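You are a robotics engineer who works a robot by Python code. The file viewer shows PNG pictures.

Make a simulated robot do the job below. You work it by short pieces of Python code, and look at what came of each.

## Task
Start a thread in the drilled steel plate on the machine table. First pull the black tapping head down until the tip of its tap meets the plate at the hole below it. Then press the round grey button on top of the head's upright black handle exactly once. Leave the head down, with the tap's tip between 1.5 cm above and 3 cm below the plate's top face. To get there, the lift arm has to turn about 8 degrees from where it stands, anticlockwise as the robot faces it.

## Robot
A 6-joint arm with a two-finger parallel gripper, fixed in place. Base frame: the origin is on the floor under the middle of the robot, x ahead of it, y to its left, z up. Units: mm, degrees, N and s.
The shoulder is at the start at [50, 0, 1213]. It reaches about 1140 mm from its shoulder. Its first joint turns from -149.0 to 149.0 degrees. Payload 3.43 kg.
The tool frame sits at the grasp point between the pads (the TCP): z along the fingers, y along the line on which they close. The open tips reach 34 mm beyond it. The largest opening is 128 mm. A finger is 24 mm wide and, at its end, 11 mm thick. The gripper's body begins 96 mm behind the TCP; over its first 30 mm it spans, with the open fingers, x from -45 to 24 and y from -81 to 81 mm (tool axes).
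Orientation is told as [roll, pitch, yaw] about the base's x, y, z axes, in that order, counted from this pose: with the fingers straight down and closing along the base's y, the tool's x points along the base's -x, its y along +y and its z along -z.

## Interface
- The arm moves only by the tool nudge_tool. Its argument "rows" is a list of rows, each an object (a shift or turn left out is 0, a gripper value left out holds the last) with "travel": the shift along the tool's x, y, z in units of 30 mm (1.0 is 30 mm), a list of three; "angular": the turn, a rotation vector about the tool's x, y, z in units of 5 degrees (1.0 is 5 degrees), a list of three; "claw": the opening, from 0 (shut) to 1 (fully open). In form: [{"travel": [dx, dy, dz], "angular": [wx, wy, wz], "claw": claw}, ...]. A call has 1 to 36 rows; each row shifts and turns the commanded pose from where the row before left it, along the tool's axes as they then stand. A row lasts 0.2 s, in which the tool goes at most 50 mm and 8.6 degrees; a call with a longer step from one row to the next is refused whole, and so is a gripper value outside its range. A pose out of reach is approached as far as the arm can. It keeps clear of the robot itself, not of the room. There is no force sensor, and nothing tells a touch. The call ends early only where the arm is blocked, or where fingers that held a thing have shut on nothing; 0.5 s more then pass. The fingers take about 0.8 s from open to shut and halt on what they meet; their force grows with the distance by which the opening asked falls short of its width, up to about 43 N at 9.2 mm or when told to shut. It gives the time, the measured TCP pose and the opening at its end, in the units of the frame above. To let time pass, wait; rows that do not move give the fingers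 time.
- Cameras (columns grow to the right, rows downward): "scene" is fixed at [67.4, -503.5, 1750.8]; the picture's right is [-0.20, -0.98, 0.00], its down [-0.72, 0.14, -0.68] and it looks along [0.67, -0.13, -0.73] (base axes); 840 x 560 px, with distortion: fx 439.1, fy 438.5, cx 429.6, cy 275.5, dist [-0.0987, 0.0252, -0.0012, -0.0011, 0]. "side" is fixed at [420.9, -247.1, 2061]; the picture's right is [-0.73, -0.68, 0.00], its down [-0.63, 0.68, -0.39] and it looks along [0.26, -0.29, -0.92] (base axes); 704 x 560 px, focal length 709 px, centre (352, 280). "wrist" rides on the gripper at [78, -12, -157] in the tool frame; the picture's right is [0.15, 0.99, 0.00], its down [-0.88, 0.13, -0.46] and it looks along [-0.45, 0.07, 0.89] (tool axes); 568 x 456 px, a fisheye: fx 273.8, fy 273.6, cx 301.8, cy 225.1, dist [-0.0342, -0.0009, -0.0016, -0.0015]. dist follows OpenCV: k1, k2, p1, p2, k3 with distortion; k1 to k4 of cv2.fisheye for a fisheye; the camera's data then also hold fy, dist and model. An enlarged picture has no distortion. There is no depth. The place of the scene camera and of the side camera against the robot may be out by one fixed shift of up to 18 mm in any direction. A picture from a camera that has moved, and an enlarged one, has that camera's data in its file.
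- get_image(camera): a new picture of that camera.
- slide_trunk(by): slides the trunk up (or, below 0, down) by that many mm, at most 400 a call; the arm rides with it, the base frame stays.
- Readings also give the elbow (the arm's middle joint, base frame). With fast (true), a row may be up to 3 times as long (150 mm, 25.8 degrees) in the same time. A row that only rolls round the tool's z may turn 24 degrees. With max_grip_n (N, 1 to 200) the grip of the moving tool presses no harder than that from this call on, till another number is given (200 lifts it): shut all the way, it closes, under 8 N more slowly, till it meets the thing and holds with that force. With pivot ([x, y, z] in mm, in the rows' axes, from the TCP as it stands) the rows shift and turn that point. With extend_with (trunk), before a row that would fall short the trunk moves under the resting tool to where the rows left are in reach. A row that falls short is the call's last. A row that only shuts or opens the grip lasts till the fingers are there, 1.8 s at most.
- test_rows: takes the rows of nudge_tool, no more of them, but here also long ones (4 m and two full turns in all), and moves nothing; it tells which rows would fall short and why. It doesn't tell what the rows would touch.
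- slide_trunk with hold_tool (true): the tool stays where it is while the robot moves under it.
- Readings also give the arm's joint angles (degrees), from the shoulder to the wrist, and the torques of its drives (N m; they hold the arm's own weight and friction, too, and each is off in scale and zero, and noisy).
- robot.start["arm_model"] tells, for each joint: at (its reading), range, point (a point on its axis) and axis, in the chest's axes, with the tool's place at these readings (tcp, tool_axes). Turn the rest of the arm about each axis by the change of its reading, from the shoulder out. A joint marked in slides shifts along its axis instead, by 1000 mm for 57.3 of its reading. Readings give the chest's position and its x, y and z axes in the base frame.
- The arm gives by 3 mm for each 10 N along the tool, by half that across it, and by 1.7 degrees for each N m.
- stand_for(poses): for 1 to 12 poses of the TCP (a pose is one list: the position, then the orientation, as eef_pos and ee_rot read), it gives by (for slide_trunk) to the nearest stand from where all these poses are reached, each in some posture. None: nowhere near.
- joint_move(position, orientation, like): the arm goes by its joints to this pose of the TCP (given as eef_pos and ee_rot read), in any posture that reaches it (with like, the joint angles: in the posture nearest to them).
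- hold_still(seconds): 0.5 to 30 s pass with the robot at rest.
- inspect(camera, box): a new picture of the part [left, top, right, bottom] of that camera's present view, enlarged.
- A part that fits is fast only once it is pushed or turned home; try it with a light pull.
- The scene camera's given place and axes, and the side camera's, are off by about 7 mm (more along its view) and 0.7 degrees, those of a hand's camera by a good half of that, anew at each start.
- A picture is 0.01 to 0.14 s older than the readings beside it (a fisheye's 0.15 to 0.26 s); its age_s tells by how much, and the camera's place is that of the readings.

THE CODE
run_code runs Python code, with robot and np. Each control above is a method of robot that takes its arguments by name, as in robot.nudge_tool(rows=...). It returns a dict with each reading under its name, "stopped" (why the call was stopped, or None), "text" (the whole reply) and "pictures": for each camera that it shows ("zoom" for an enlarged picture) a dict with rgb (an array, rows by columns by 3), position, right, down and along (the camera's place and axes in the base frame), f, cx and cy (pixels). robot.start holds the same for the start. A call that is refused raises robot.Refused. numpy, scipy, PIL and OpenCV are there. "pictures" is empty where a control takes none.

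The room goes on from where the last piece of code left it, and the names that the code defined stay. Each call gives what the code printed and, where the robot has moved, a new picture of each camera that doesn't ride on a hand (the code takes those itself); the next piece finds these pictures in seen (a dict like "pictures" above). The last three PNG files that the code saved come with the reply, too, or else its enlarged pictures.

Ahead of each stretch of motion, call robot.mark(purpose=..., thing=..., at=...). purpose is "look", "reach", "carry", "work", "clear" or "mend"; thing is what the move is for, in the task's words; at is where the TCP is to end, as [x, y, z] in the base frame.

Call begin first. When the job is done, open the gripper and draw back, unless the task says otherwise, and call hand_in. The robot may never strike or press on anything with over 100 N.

Request:
begin()

```text
The code runs in /workdir/runs/start0.
time_s: 0.0
eef_pos: [663.6, -133.5, 1114.1]
ee_rot: [0.0, 0.0, 0.1]
width: 128.0
joint angles: [12.3, 103.2, 0.0, 7.1, 0.0, -103.2, -12.3]
joint torques: [0.16, 16.9, -0.39, 4.93, -0.15, 0.0, -0.03]
elbow: [566.7, -111.3, 1334.9]
trunk travel left (down, up): [-688.0, 22.0]
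chest position: [-0.8, -0.8, 1213.6]
chest axes: [[1.0, 0.0, 0.0001], [0.0, 1.0, 0.0], [-0.0001, 0.0, 1.0]]
at 0 s; pictures: scene, side
```

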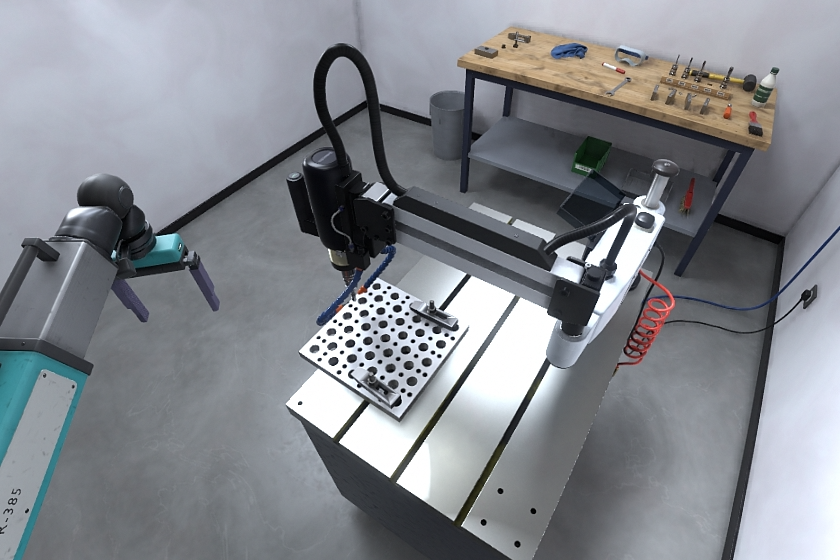

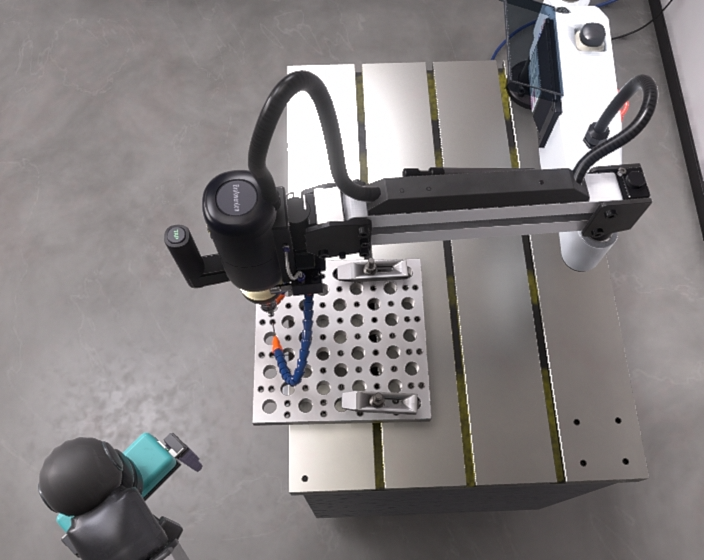

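```python
import json, pprint
s=robot.start
print(s.keys())
pprint.pprint(s['arm_model'])
for k,p in s['pictures'].items():
    print(k,{a:b for a,b in p.items() if a!='rgb'})
from PIL import Image
z1=robot.inspect(camera='scene',box=[260,120,440,340])
z2=robot.inspect(camera='side',box=[140,150,360,410])
w=robot.get_image(camera='wrist')
for n,z in (('z1',z1),('z2',z2)):
    p=z['pictures']['zoom']; print({a:b for a,b in p.items() if a!='rgb'},p['rgb'].shape)
    Image.fromarray(p['rgb']).save(n+'.png')
p=w['pictures']['wrist']; print({a:b for a,b in p.items() if a!='rgb'})
Image.fromarray(p['rgb']).save('w.png')
```

```text
dict_keys(['stopped', 'text', 'time_s', 'eef_pos', 'ee_rot', 'width', 'joint angles', 'joint torques', 'elbow', 'trunk travel left (down, up)', 'chest position', 'chest axes', 'pictures', 'arm_model'])
{'at': [12.32, 103.18, 0.0, 7.14, 0.0, -103.18, -12.32],
 'axis': [[-0.0001, 0.0, -1.0],
          [-0.2133, -0.977, 0.0],
          [0.0, 0.0, 0.0],
          [0.9513, -0.2077, 0.2279],
          [0.9513, -0.2077, 0.2279],
          [-0.2134, -0.977, 0.0001],
          [-0.0001, 0.0, -1.0]],
 'point': [[50.1, 0.0, -129.9],
           [50.1, 0.0, 0.1],
           [430.6, -83.1, 91.3],
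           [568.2, -113.2, 124.3],
           [568.2, -113.2, 124.3],
           [663.3, -133.9, 147.1],
           [663.3, -133.9, 82.1]],
 'range': [[-147.0, 147.0],
           [38.0, 138.0],
           [0.0, 0.0],
           [0.0, 22.0],
           [-164.0, 164.0],
           [-115.0, 115.0],
           [-172.0, 172.0]],
 'slides': [False, False, False, True, False, False, False],
 'tcp': [663.3, -133.9, -98.9],
 'tool_axes': [[-1.0, 0.0, 0.0001], [0.0, 1.0, 0.0], [-0.0001, 0.0, -1.0]]}
scene {'position': array([  67.4, -503.5, 1750.8]), 'right': array([-0.1957, -0.9807,  0.    ]), 'down': array([-0.72  ,  0.1437, -0.6789]), 'along': array([ 0.6658, -0.1328, -0.7342]), 'f': 439.1, 'cx': 429.6, 'cy': 275.5, 'fy': 438.5, 'dist': array([-0.0987,  0.0252, -0.0012, -0.0011,  0.    ]), 'model': 'radial', 'age_s': 0.037}
wrist {'position': array([ 585.5, -144.2, 1270.6]), 'right': array([-1.460e-01,  9.893e-01,  3.000e-04]), 'down': array([0.8809, 0.1298, 0.455 ]), 'along': array([ 0.4501,  0.0668, -0.8905]), 'f': 273.8, 'cx': 301.8, 'cy': 225.1, 'fy': 273.6, 'dist': array([-0.0342, -0.0009, -0.0016, -0.0015]), 'model': 'fisheye', 'age_s': 0.201}
side {'position': array([ 420.9, -247.1, 2061. ]), 'right': array([-0.7336, -0.6796,  0.    ]), 'down': array([-0.6259,  0.6757, -0.3894]), 'along': array([ 0.2647, -0.2857, -0.921 ]), 'f': 709.4, 'cx': 352.0, 'cy': 280.0, 'age_s': 0.044}
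{'position': array([  67.4, -503.5, 1750.8]), 'right': array([-0.1957, -0.9807,  0.    ]), 'down': array([-0.72  ,  0.1437, -0.6789]), 'along': array([ 0.6658, -0.1328, -0.7342]), 'f': 1099.9, 'cx': 624.3, 'cy': 399.5, 'age_s': 0.037} (564, 840, 3)
{'position': array([ 420.9, -247.1, 2061. ]), 'right': array([-0.7336, -0.6796,  0.    ]), 'down': array([-0.6259,  0.6757, -0.3894]), 'along': array([ 0.2647, -0.2857, -0.921 ]), 'f': 1528.0, 'cx': 571.7, 'cy': 280.0, 'age_s': 0.044} (560, 704, 3)
{'position': array([ 585.5, -144.2, 1270.6]), 'right': array([-1.460e-01,  9.893e-01,  3.000e-04]), 'down': array([0.8809, 0.1298, 0.455 ]), 'along': array([ 0.4501,  0.0668, -0.8905]), 'f': 273.8, 'cx': 301.8, 'cy': 225.1, 'fy': 273.6, 'dist': array([-0.0342, -0.0009, -0.0016, -0.0015]), 'model': 'fisheye', 'age_s': 0.201}
at 0 s; pictures: z1.png, z2.png, w.png
```

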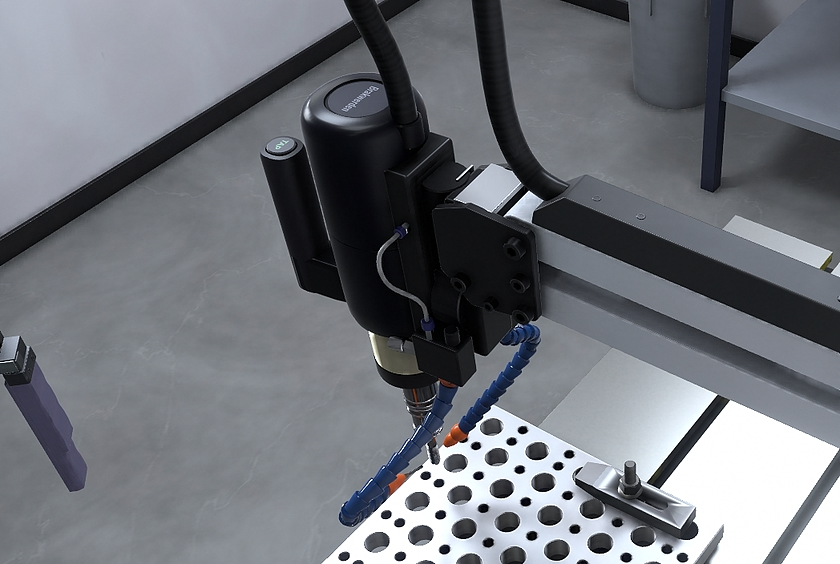

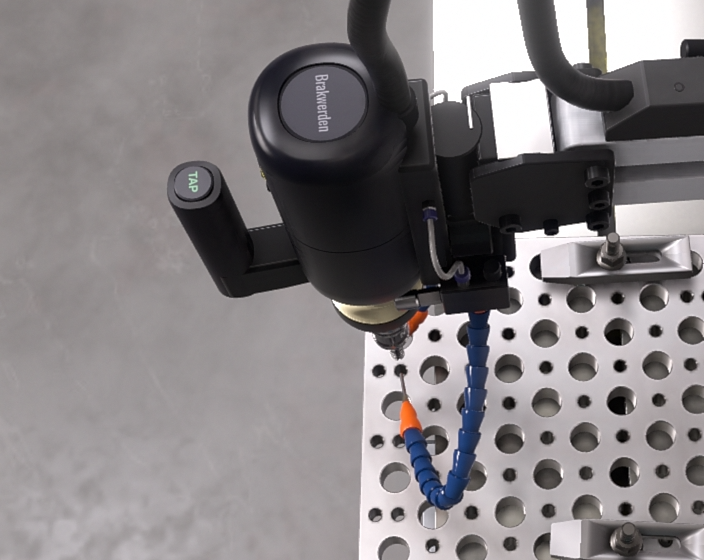

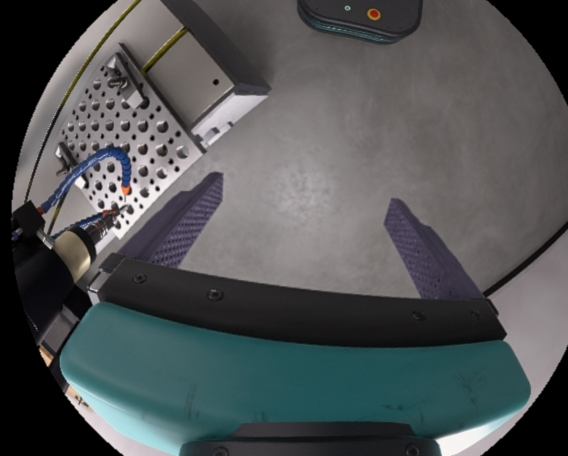

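```python
import cv2
def ray(c,u,v):
    K=np.array([[c['f'],0,c['cx']],[0,c.get('fy',c['f']),c['cy']],[0,0,1.]])
    pt=np.array([[[u,v]]],float)
    if c.get('model')=='fisheye': xy=cv2.fisheye.undistortPoints(pt,K,np.array(c['dist']))[0,0]
    elif c.get('model')=='radial': xy=cv2.undistortPointsIter(pt,K,np.array(c['dist']),None,None,(3,100,1e-9))[0,0]
    else: xy=np.array([(u-c['cx'])/c['f'],(v-c['cy'])/c['f']])
    d=xy[0]*np.array(c['right'])+xy[1]*np.array(c['down'])+np.array(c['along'])
    return np.array(c['position'],float),d/np.linalg.norm(d)
def proj(c,P):
    P=np.atleast_2d(np.array(P,float))
    R=np.array([c['right'],c['down'],c['along']])
    Q=(P-c['position'])@R.T
    K=np.array([[c['f'],0,c['cx']],[0,c.get('fy',c['f']),c['cy']],[0,0,1.]])
    if c.get('model')=='fisheye': return cv2.fisheye.projectPoints(Q[None],np.zeros(3),np.zeros(3),K,np.array(c['dist']))[0][0]
    return cv2.projectPoints(Q,np.zeros(3),np.zeros(3),K,np.array(c.get('dist',np.zeros(5))))[0][:,0]
def tri(*rs):
    A=np.zeros((3,3));b=np.zeros(3)
    for o,d in rs:
        M=np.eye(3)-np.outer(d,d);A+=M;b+=M@o
    P=np.linalg.solve(A,b)
    return P,[round(float(np.linalg.norm(np.cross(P-o,d))),1) for o,d in rs]
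def atz(r,z):
    o,d=r;return o+d*(z-o[2])/d[2]
Z={}
def zoom(n,cam,box):
    p=robot.inspect(camera=cam,box=box)['pictures']['zoom'];Z[n]=p
    Image.fromarray(p['rgb']).save(n+'.png');return p
Z['z1']=z1['pictures']['zoom'];Z['z2']=z2['pictures']['zoom'];W0=w['pictures']['wrist']
S0=s['pictures']
np.set_printoptions(precision=1,suppress=True)
print('button',tri(ray(Z['z1'],281,145),ray(Z['z2'],193,182)))
print('head top',tri(ray(Z['z1'],356,98),ray(Z['z2'],322,102)))
print('tip',tri(ray(Z['z1'],436,463),ray(Z['z2'],398,358)))
print('plate c1',tri(ray(S0['scene'],300,353),ray(S0['side'],252,420)))
print('plate c2',tri(ray(S0['scene'],400,416),ray(S0['side'],431,417)))
print('plate c3',tri(ray(S0['scene'],469,324),ray(S0['side'],421,259)))
print('table c',tri(ray(S0['scene'],286,405),ray(S0['side'],289,492)))
zoom('a','scene',[280,250,420,370]);zoom('b','side',[230,270,350,370]);zoom('c','wrist',[50,130,210,260])
```

```text
button (array([ 860.8, -386.4, 1242.9]), [7.9, 7.9])
head top (array([ 809.1, -456.3, 1309.5]), [8.4, 8.4])
tip (array([ 815.7, -460.1,  876.1]), [6.6, 6.6])
plate c1 (array([ 719.5, -309.5,  821.9]), [9.2, 9.2])
plate c2 (array([ 495. , -525.9,  840.7]), [4.4, 4.4])
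plate c3 (array([ 700.3, -735.7,  853.4]), [5.0, 5.0])
table c (array([ 590. , -269.8,  804. ]), [6.8, 6.8])
at 0 s; pictures: a.png, b.png, c.png
```

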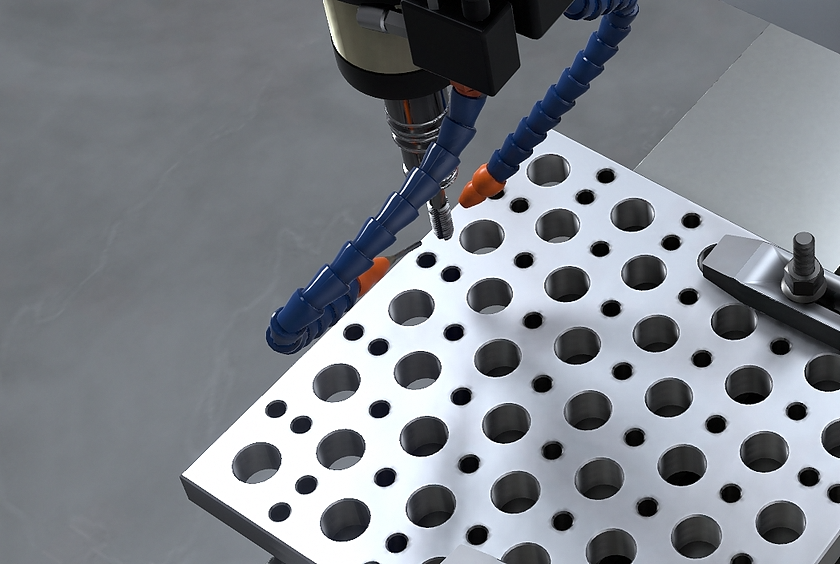

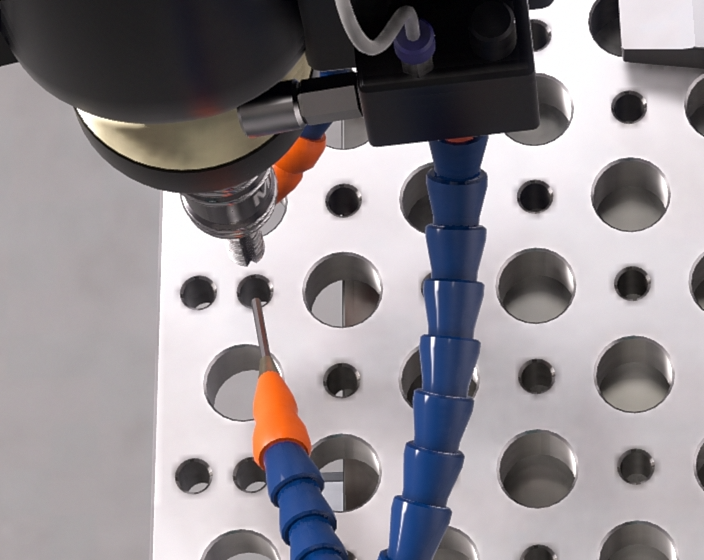

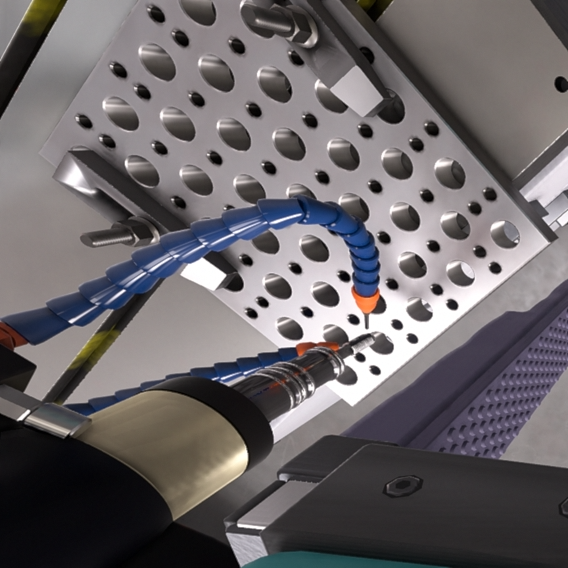

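```python
zoom('pa','scene',[290,270,480,425]);zoom('pb','side',[240,250,445,430]);zoom('pc','wrist',[50,50,220,250])
for k in ('pa','pb','pc','c'): print({a:b for a,b in Z[k].items() if a!='rgb'},Z[k]['rgb'].shape)
```

```text
{'position': array([  67.4, -503.5, 1750.8]), 'right': array([-0.2, -1. ,  0. ]), 'down': array([-0.7,  0.1, -0.7]), 'along': array([ 0.7, -0.1, -0.7]), 'f': 1562.3, 'cx': 582.3, 'cy': 19.5, 'age_s': 0.037} (564, 840, 3)
{'position': array([ 420.9, -247.1, 2061. ]), 'right': array([-0.7, -0.7,  0. ]), 'down': array([-0.6,  0.7, -0.4]), 'along': array([ 0.3, -0.3, -0.9]), 'f': 2207.0, 'cx': 381.6, 'cy': 93.3, 'age_s': 0.044} (560, 704, 3)
{'position': array([ 585.5, -144.2, 1270.6]), 'right': array([-0.1,  1. ,  0. ]), 'down': array([0.9, 0.1, 0.5]), 'along': array([ 0.5,  0.1, -0.9]), 'f': 248.6, 'cx': 533.1, 'cy': 533.1, 'age_s': 0.201} (568, 568, 3)
{'position': array([ 585.5, -144.2, 1270.6]), 'right': array([-0.1,  1. ,  0. ]), 'down': array([0.9, 0.1, 0.5]), 'along': array([ 0.5,  0.1, -0.9]), 'f': 478.3, 'cx': 735.9, 'cy': 375.9, 'age_s': 0.201} (568, 568, 3)
at 0 s; pictures: pa.png, pb.png, pc.png
```

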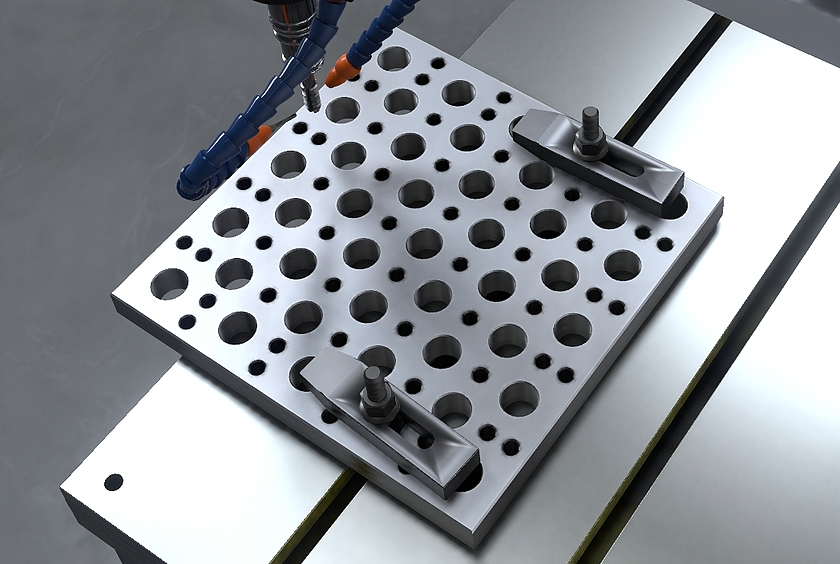

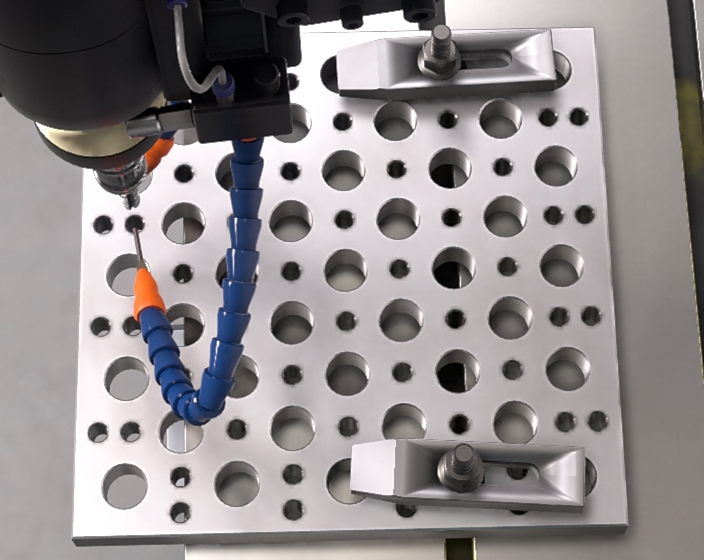

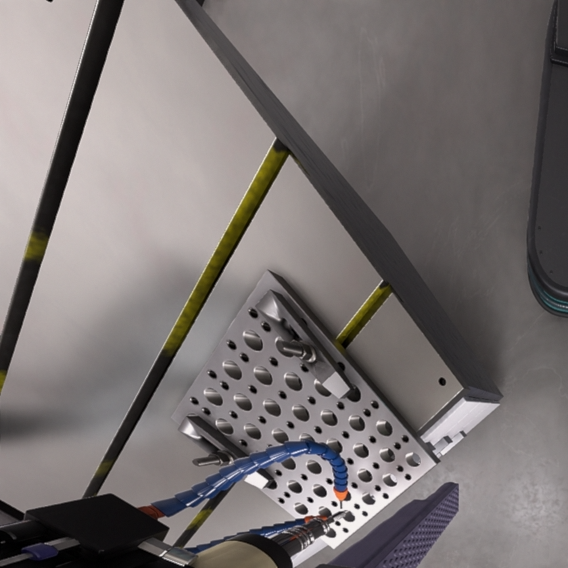

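```python
zoom('ga','scene',[90,220,240,330]);zoom('gb','side',[110,415,220,505]);zoom('gc','wrist',[150,130,450,330])
```

```text
at 0 s; pictures: ga.png, gb.png, gc.png
```

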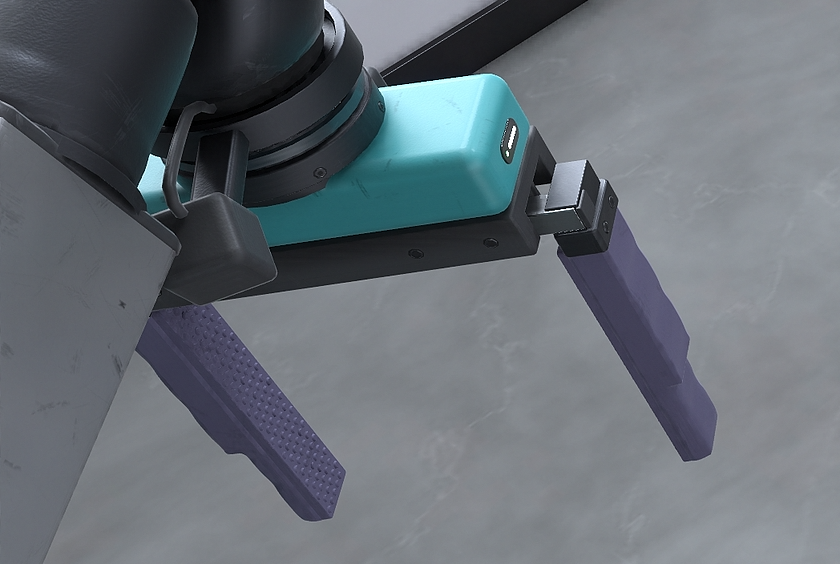

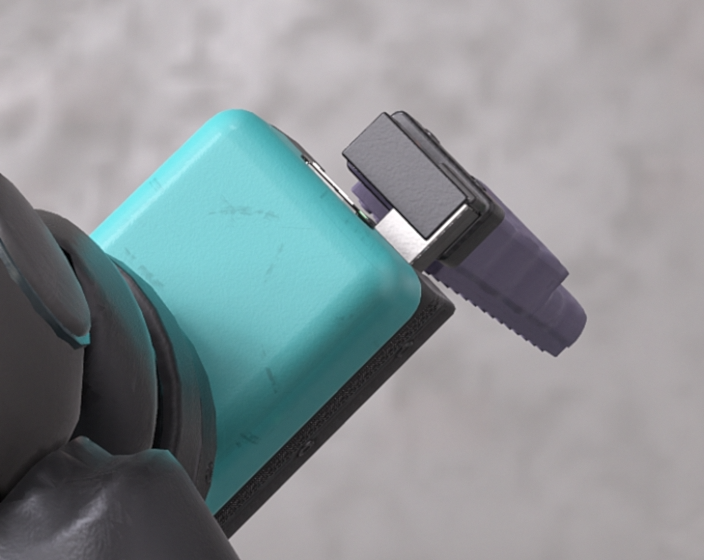

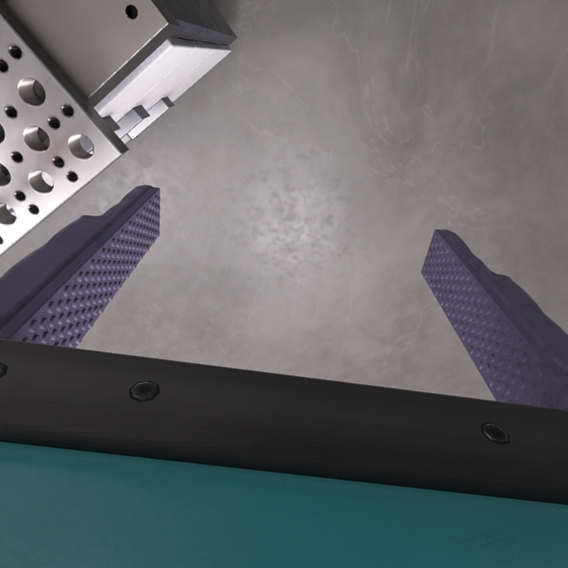

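```python
from scipy.optimize import least_squares
from scipy.spatial.transform import Rotation as Rot
G={'pb':{(0,0):(125,486),(2,0):(237,483),(3,1):(292,427),(7,1):(515,422),(0,2):(126,378),(4,2):(347,373),(6,2):(457,371),(8,2):(567,368),(3,3):(291,321),(5,3):(401,319),(7,3):(510,317),(4,4):(345,270),(6,4):(453,268),(8,4):(561,265),(1,5):(183,222),(3,5):(291,220),(5,5):(398,217),(7,5):(505,215),(4,6):(343,170),(6,6):(449,168),(8,6):(555,166),(5,7):(395,120),(7,7):(500,118),(0,5):(134,223)},
'pa':{(0,0):(169,284),(2,0):(238,328),(1,1):(234,273),(0,2):(231,221),(0,4):(289,164),(0,6):(343,109),(0,8):(394,58),(3,1):(303,317),(2,2):(298,263),(1,3):(293,213),(4,2):(368,306),(3,3):(361,253),(2,4):(355,203),(1,5):(348,155),(6,2):(442,351),(5,3):(432,295),(4,4):(424,243),(3,5):(416,193),(2,6):(408,146),(1,7):(401,101),(8,2):(518,399),(7,3):(508,340),(6,4):(497,285),(5,5):(486,233),(4,6):(476,184),(3,7):(467,137),(2,8):(458,92),(8,4):(572,329),(7,5):(560,275),(6,6):(548,223),(8,6):(623,265),(7,7):(609,214),(0,5):(319,138)},
'c':{(0,0):(506,234),(2,0):(450,173),(1,1):(456,225),(0,2):(461,273),(3,1):(397,164),(2,2):(405,217),(1,3):(412,265),(0,4):(420,309),(4,2):(343,154),(6,2):(274,83),(5,3):(289,144),(7,3):(217,73),(6,4):(234,134),(8,4):(157,62),(7,5):(178,124),(8,6):(121,113),(7,7):(142,170),(6,6):(196,179),(2,6):(325,293),(3,7):(275,285),(2,8):(289,329),(0,5):(398,324)}}
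Z['scene']=S0['scene'];Z['side']=S0['side'];Z['w']=W0
camof={'pa':0,'a':0,'z1':0,'ga':0,'scene':0,'pb':1,'b':1,'z2':1,'gb':1,'side':1,'c':2,'pc':2,'gc':2,'w':2}
free={'button':{'z1':(281,145),'z2':(193,182)},'headtop':{'z1':(356,98),'z2':(322,102)},
'tip':{'a':(445,236),'b':(249,259),'c':(375,338)},
'thole':{'pa':(114,482),'side':(304.5,478.5),'gc':(131,11)},
'pc1':{'pa':(111,294),'pb':(72,537),'c':(556,237)},
'pc2':{'pa':(474,532),'pb':(628,525),'pc':(269,270)},
'pc3':{'pa':(724,197),'pb':(594,28),'c':(38,152)},
'scr1':{'ga':(416,254),'gb':(307,446),'gc':(144,390)},
'scr2':{'ga':(491,242),'gb':(405,348),'w':(140,278)}}
T0=np.array(s['eef_pos'])
tips=[('gc',(160,188),-1,-1),('gc',(160,236),1,-1),('gc',(436,229),-1,1),('gc',(421,272),1,1),('ga',(346,472),1,1),('ga',(331,518),-1,1),('ga',(686,460),-1,-1),('gb',(556,357),-1,-1)]
def corr(c,dp,dr):
    R=Rot.from_rotvec(np.radians(dr)).as_matrix()
    d={k:v for k,v in c.items()}
    d['position']=np.array(c['position'])+dp
    for k in('right','down','along'): d[k]=R@np.array(c[k])
    return d
def camx(x,n):
    i=camof[n];dp=x[6*i:6*i+3]+(x[18:21] if i<2 else 0)
    return corr(Z[n],dp,x[6*i+3:6*i+6])
def grid(x,i,j):
    o=x[21:24];a=np.radians(x[24]);p=x[25]
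    return o+p*i*np.array([np.cos(a),np.sin(a),0])+p*j*np.array([-np.sin(a),np.cos(a),0])
names=list(free)
def res(x):
    r=[]
    for i,(sp,sr) in enumerate([(5,.45),(5,.45),(2.5,.25)]):
        r+=list(x[6*i:6*i+3]/sp)+list(x[6*i+3:6*i+6]/sr)
    r+=list(x[18:21]/9)
    for n,g in G.items():
        c=camx(x,n)
        r+=list(((proj(c,[grid(x,*k) for k in g])-np.array(list(g.values())))/1.0).ravel())
    for k,nm in enumerate(names):
        for n,uv in free[nm].items():
            r+=list((proj(camx(x,n),x[27+3*k:30+3*k])[0]-uv)/2)
    for n,uv,sx,sy in tips:
        r+=list((proj(camx(x,n),T0+[sx*x[26],sy*64,-34])[0]-uv)/3)
    return np.array(r)
x0=np.zeros(27+3*len(names));x0[21:27]=[720,-350,830,-137,31,9]
for k,nm in enumerate(names): x0[27+3*k:30+3*k]=tri(*[ray(Z[n],*uv) for n,uv in free[nm].items()])[0]
sol=least_squares(res,x0);X=sol.x
np.set_printoptions(precision=2,suppress=True,linewidth=150)
cov=np.linalg.inv(sol.jac.T@sol.jac);sd=np.sqrt(np.diag(cov))
print(sol.cost,len(sol.fun));print(X[:18].reshape(3,6),X[18:21],X[21:27])
for k,nm in enumerate(names): print(nm,X[27+3*k:30+3*k],sd[27+3*k:30+3*k])
print(sol.fun[-70:])
print('hole',grid(X,0,5))
```

```text
67.6722132166986 245
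[[ 0.18  1.19 -0.47 -0.39 -0.03 -1.1 ]
 [-3.18  1.5  -1.87 -0.19 -0.14 -0.05]
 [ 3.4  -2.87 -0.54 -0.54 -0.47  0.32]] [-9.72  8.7  -7.57] [ 707.35 -348.5   820.92 -136.02   31.53   11.88]
button [ 858.23 -387.8  1227.2 ] [2.98 1.87 3.05]
headtop [ 805.14 -457.92 1294.99] [2.7  2.17 2.84]
tip [ 813.5  -463.14  854.72] [2.29 2.21 3.64]
thole [ 579.35 -304.07  795.76] [1.6  1.45 4.21]
pc1 [ 709.64 -307.92  815.03] [1.93 1.35 4.4 ]
pc2 [ 486.01 -525.14  817.18] [1.82 2.53 3.79]
pc3 [ 699.32 -745.71  819.24] [2.4  4.16 3.82]
scr1 [ 637.27 -161.99 1221.04] [1.01 0.55 1.37]
scr2 [ 637.7  -185.36 1220.49] [0.96 0.59 1.31]
[-0.74 -1.09  0.4   1.44  0.19 -0.15 -0.06  0.17  1.08 -0.83 -0.4   0.95 -0.69  0.89 -0.48 -0.77 -0.63 -1.43  0.   -0.07  0.25  0.02  0.11  0.01
 -0.08  1.24 -0.16  0.85 -1.97  2.22 -0.05  0.51 -0.43 -0.32 -0.38 -0.11 -0.57  0.21  0.28 -0.57  0.13 -0.24 -0.05 -0.11  0.84 -0.21  0.58  0.41
 -0.1   0.8  -0.32 -0.16 -0.49  0.1   0.45 -0.66  0.18 -0.59 -0.35 -0.61 -0.27 -0.17  0.11 -0.94  0.46 -0.25 -0.72  0.66 -0.5  -0.67]
hole [ 816.83 -461.95  820.92]
at 0 s; pictures: none, as the robot has not moved
```

```python
zoom('la','scene',[340,160,620,350]);zoom('lb','side',[290,110,670,300]);zoom('ha','scene',[265,155,355,245])
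camof.update(la=0,lb=1,ha=0,hb=1)
```

```text
at 0 s; pictures: la.png, lb.png, ha.png
```

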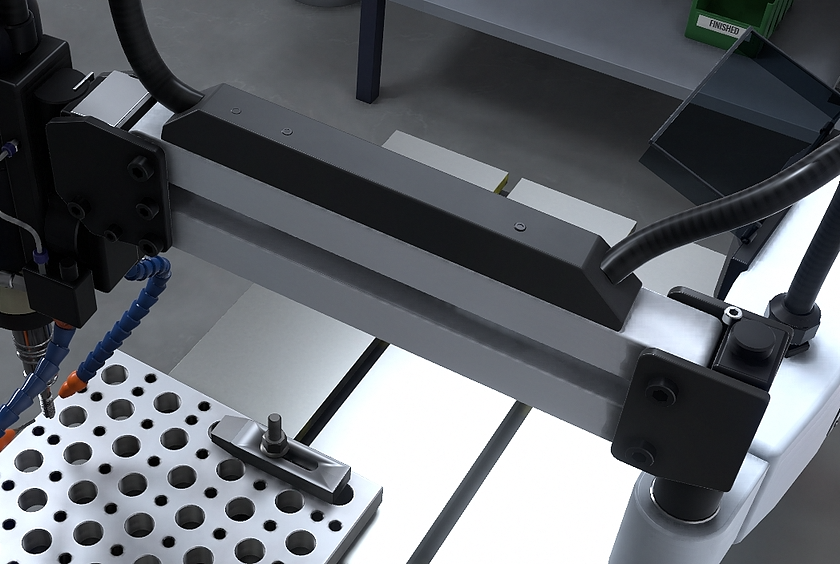

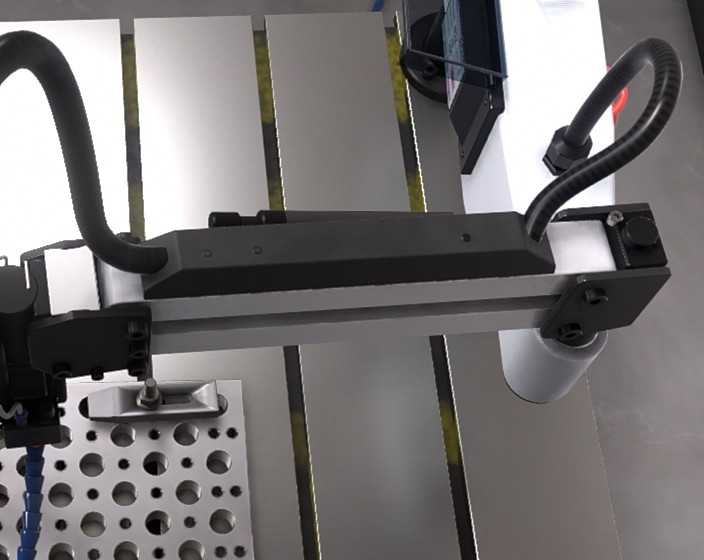

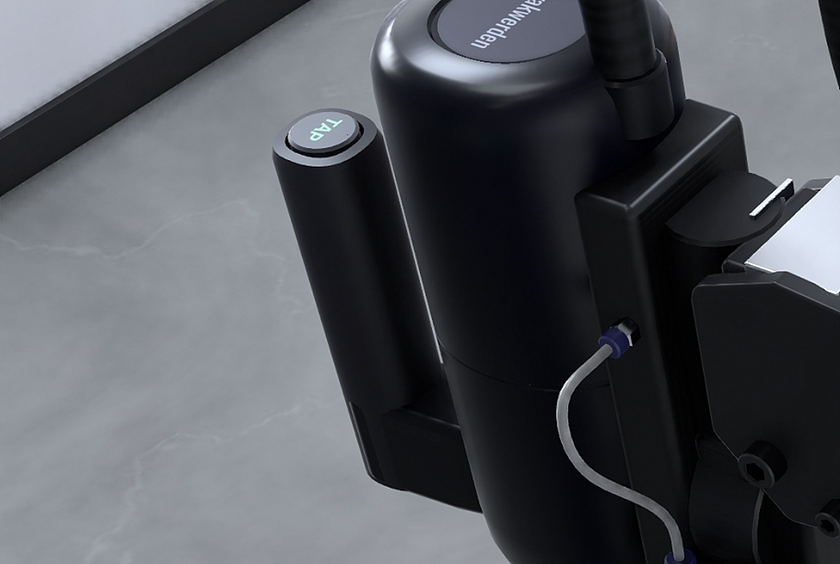

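```python
zoom('hb','side',[150,205,260,300]);zoom('ta','scene',[320,270,390,330]);zoom('tc','wrist',[95,185,145,235])
camof.update(ta=0,tc=2)
```

```text
at 0 s; pictures: hb.png, ta.png, tc.png
```

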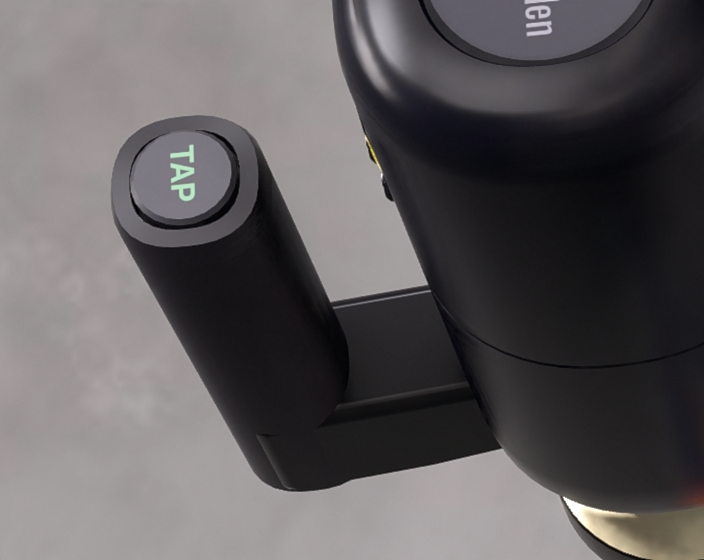

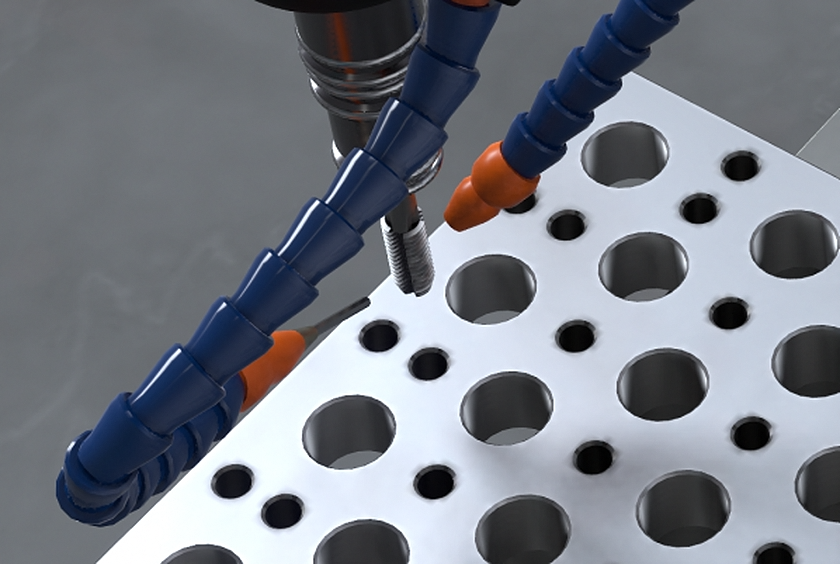

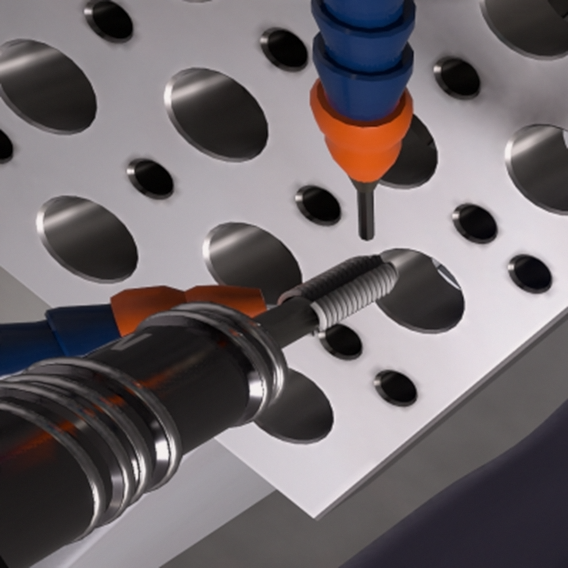

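```python
C=lambda n:camx(X,n)
def T(**k): return tri(*[ray(C(n),*uv) for n,uv in k.items()])
pts=dict(
bolt_hu=T(la=(137,169),lb=(136,329)),bolt_hm=T(la=(145,211),lb=(137,349)),bolt_hl=T(la=(147,248),lb=(138,368)),
bolt_bu=T(la=(659,393),lb=(596,296)),bolt_bl=T(la=(640,456),lb=(570,331)),
elbowcap=T(la=(753,334),lb=(643,230)),
s1=T(la=(236,111),lb=(207,253)),s2=T(la=(287,131),lb=(257,250)),s3=T(la=(520,227),lb=(466,237)),
button=T(ha=(323,130),hb=(182,174)),
tip=T(ta=(417,287),b=(249,257),tc=(388,269)),
brk=T(ha=(403,406),hb=(337,405)),brk2=T(ha=(350,402),hb=(257,434)),
)
for k,v in pts.items(): print(k,v)
d=pts['bolt_hu'][0]-pts['bolt_bu'][0];print(d,np.linalg.norm(d),np.degrees(np.arcsin(d[2]/np.linalg.norm(d))),np.degrees(np.arctan2(d[1],d[0])))
d=pts['s1'][0]-pts['s3'][0];print(d,np.linalg.norm(d),np.degrees(np.arcsin(d[2]/np.linalg.norm(d))),np.degrees(np.arctan2(d[1],d[0])))
zb=pts['button'][0][2]
for uv in [(111,188),(259,176),(180,116),(188,247),(131,177),(234,172),(182,130),(184,219)]: print(uv,atz(ray(C('hb'),*uv),zb-3))
for uv in [(333,302),(430,286),(337,405),(468,383)]: print(uv,atz(ray(C('hb'),*uv),pts['brk'][0][2]))
# overlay
from PIL import ImageDraw
def overlay(n,lines,out,cam=None,rgb=None):
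    im=Image.fromarray(np.clip((Z[n]['rgb']/255.)**0.6*255,0,255).astype(np.uint8));dr=ImageDraw.Draw(im)
    for L in lines:
        uv=proj(cam or C(n),L);dr.line([tuple(u) for u in uv],fill=(255,0,0))
    im.save(out)
B=pts['button'][0]
circ=lambda c,r:np.array([[c[0]+r*np.cos(t),c[1]+r*np.sin(t),c[2]] for t in np.linspace(0,2*np.pi,40)])
L=[circ(B-[0,0,h],17) for h in (3,50,100,150)]+[circ(np.array([805,-458,z]),48) for z in (1270,1180,1100)]
overlay('ha',L,'o1.png');overlay('hb',L,'o2.png')
```

```text
bolt_hu (array([ 679.17, -551.26, 1236.1 ]), [1.7, 1.7])
bolt_hm (array([ 679.75, -553.9 , 1200.35]), [1.5, 1.5])
bolt_hl (array([ 678.06, -553.51, 1170.06]), [2.2, 2.2])
bolt_bu (array([ 461.71, -810.46, 1206.25]), [1.4, 1.4])
bolt_bl (array([ 462.82, -813.11, 1146.3 ]), [0.7, 0.7])
elbowcap (array([ 465.91, -858.31, 1237.98]), [0.1, 0.1])
s1 (array([ 669.55, -611.77, 1277.31]), [0.5, 0.5])
s2 (array([ 646.99, -637.94, 1275.04]), [0.3, 0.3])
s3 (array([ 551.28, -751.41, 1261.63]), [0.3, 0.3])
button (array([ 858.1 , -387.6 , 1227.43]), [0.4, 0.4])
tip (array([ 814.27, -463.65,  855.44]), [0.4, 1.0, 1.1])
brk (array([ 842.17, -391.61, 1120.52]), [0.4, 0.4])
brk2 (array([ 851.51, -373.1 , 1118.33]), [0.1, 0.1])
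[217.46 259.21  29.85] 339.6584723311126 5.042498054765687 50.005585487430196
[118.27 139.64  15.68] 183.67134822047535 4.898823612805054 49.736409266646355
(111, 188) [ 868.85 -375.55 1224.43]
(259, 176) [ 847.07 -399.74 1224.43]
(180, 116) [ 871.1  -397.85 1224.43]
(188, 247) [ 845.53 -377.44 1224.43]
(131, 177) [ 867.66 -380.36 1224.43]
(234, 172) [ 851.87 -396.65 1224.43]
(182, 130) [ 868.15 -395.81 1224.43]
(184, 219) [ 851.31 -381.41 1224.43]
(333, 302) [ 863.11 -409.26 1120.52]
(430, 286) [ 848.8  -428.41 1120.52]
(337, 405) [ 841.95 -391.2  1120.52]
(468, 383) [ 822.86 -416.84 1120.52]
at 0 s; pictures: o1.png, o2.png
```

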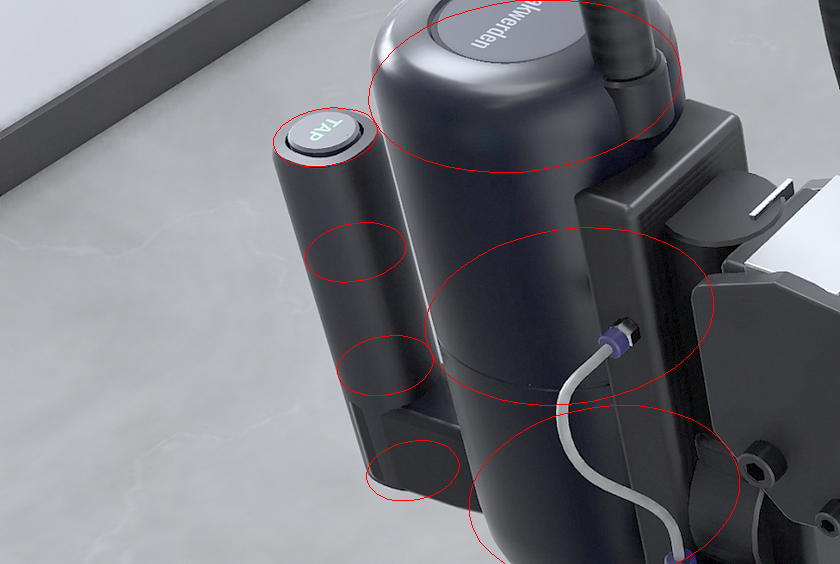

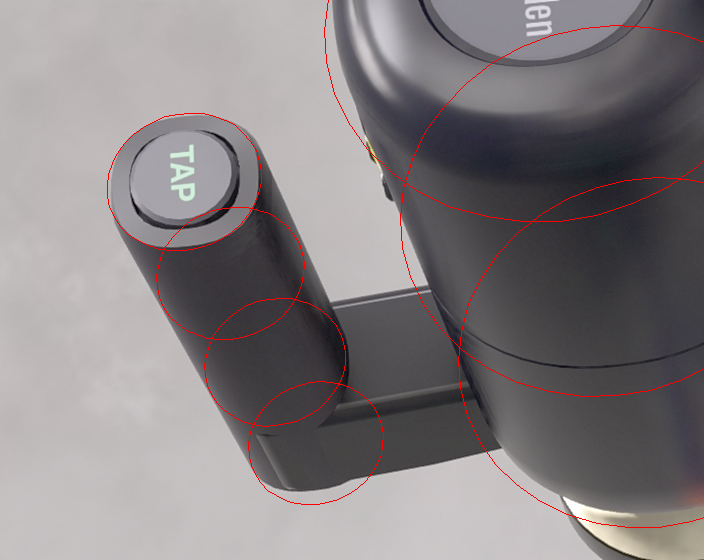

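```python
R0=np.diag([-1.,1,-1])
def RM(e): return Rot.from_euler('xyz',e,degrees=True).as_matrix()@R0
def rows_from(p,R,poses):
    rows=[]
    for q in poses:
        p2,R2=q[0],q[1]
        r={'travel':[float(v) for v in R.T@(p2-p)/30],'angular':[float(v) for v in np.degrees(Rot.from_matrix(R.T@R2).as_rotvec())/5]}
        if len(q)>2 and q[2] is not None: r['claw']=float(q[2])
        rows.append(r);p,R=p2,R2
    return rows
ss=lambda t:t*t*(3-2*t)
def seg(p,R,p2,R2,n,c0=None,c1=None):
    rv=Rot.from_matrix(R.T@R2).as_rotvec();out=[]
    for i in range(1,n+1):
        t=ss(i/n)
        out.append((p+(p2-p)*t,R@Rot.from_rotvec(rv*t).as_matrix(),None if c1 is None else c0+(c1-c0)*t))
    return out
EG=[0,-60,-37];RG=RM(EG);print(RG)
H=np.array([858.1,-387.6,1182.])
grasp=H-10*RG[:,2];pre=H-90*RG[:,2]
print(grasp,pre)
p0=np.array(s['eef_pos']);Rs=RM(s['ee_rot'])
rows=rows_from(p0,Rs,seg(p0,Rs,pre,RG,14,1,45/128))
print(robot.test_rows(rows=rows+rows_from(pre,RG,[(grasp,RG),(grasp-[0,0,48],RG),(pre-[0,0,48],RG),(H+[0,0,45]-34*RG[:,2],RG)]))['text'])
print(max(np.linalg.norm(r['angular'])*5 for r in rows),max(np.linalg.norm(r['travel'])*30 for r in rows))
print('hose',T(z1=(350,512),z2=(443,497)),'valve',T(z1=(413,340),z2=(440,288)))
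for uv in [(333,0),(352,95),(368,150),(388,195),(432,290)]:
    o,d=ray(C('hb'),*uv);u=np.array([np.cos(np.radians(53)),np.sin(np.radians(53)),0]);v=np.array([u[1],-u[0],0])
    P=o+d*((H-o)@v)/(d@v);print(uv,P,(P-H)@u)
```

```text
[[-0.4   0.6   0.69]
 [ 0.3   0.8  -0.52]
 [-0.87  0.   -0.5 ]]
[ 851.18 -382.39 1187.  ] [ 795.85 -340.69 1227.  ]
every row is in reach
7.408912400827598 28.784178101628395
hose (array([ 674.06, -388.43,  971.95]), [1.2, 1.2]) valve (array([ 744.09, -468.96, 1100.5 ]), [2.2, 2.2])
(333, 0) [ 830.45 -424.29 1291.74] -45.94631686468803
(352, 95) [ 832.73 -421.27 1251.13] -42.15504493565443
(368, 150) [ 833.52 -420.22 1225.64] -40.84890738824875
(388, 195) [ 833.31 -420.5  1203.25] -41.19936395088068
(432, 290) [ 832.59 -421.45 1152.4 ] -42.390449657553944
at 0 s; pictures: scene, side
```

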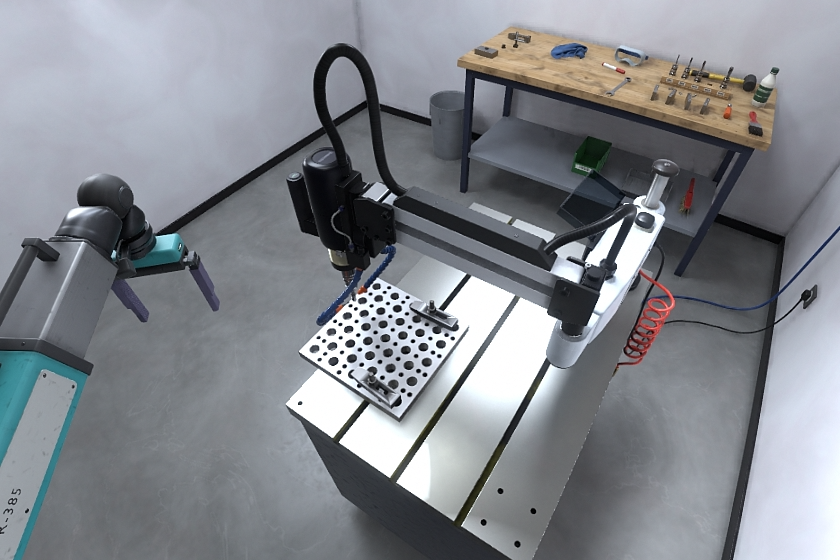

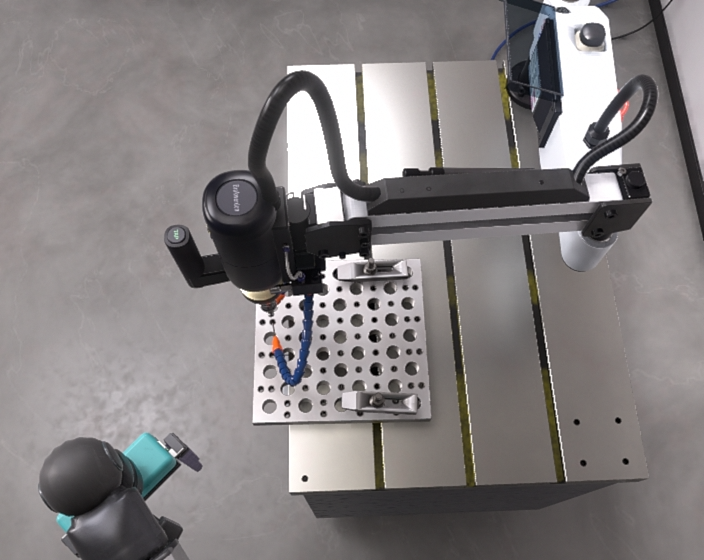

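```python
robot.mark(purpose='reach',thing="the tapping head's upright black handle",at=[float(v) for v in grasp])
r=robot.nudge_tool(rows=rows);print(r['text'])
cur=pre.copy()
w=robot.get_image(camera='wrist');Z['w1']=w['pictures']['wrist'];Image.fromarray(Z['w1']['rgb']).resize((1136,912),Image.LANCZOS).save('w1.png')
zoom('s1','side',[90,190,300,380]);zoom('s2','scene',[190,130,370,270]);camof.update(s1=1,s2=0)
r1=r
```

```text
time_s: 3.2
eef_pos: [794.8, -343.5, 1228.4]
ee_rot: [0.4, -59.9, -37.6]
width: 46.1
joint angles: [20.4, 102.7, 0.0, 6.3, -20.4, -45.8, 23.4]
joint torques: [0.41, 17.37, 0.0, 4.32, -0.54, 1.13, 0.03]
elbow: [534.6, -179.2, 1328.0]
joints allow a turn about the tool's z of: [150.0, -190.0]
trunk travel left (down, up): [-688.0, 22.0]
chest position: [-0.8, -0.8, 1213.6]
chest axes: [[1.0, 0.0, 0.0001], [0.0, 1.0, 0.0], [-0.0001, 0.0, 1.0]]
at 3 s; pictures: scene, side, w1.png, s1.png, s2.png
```

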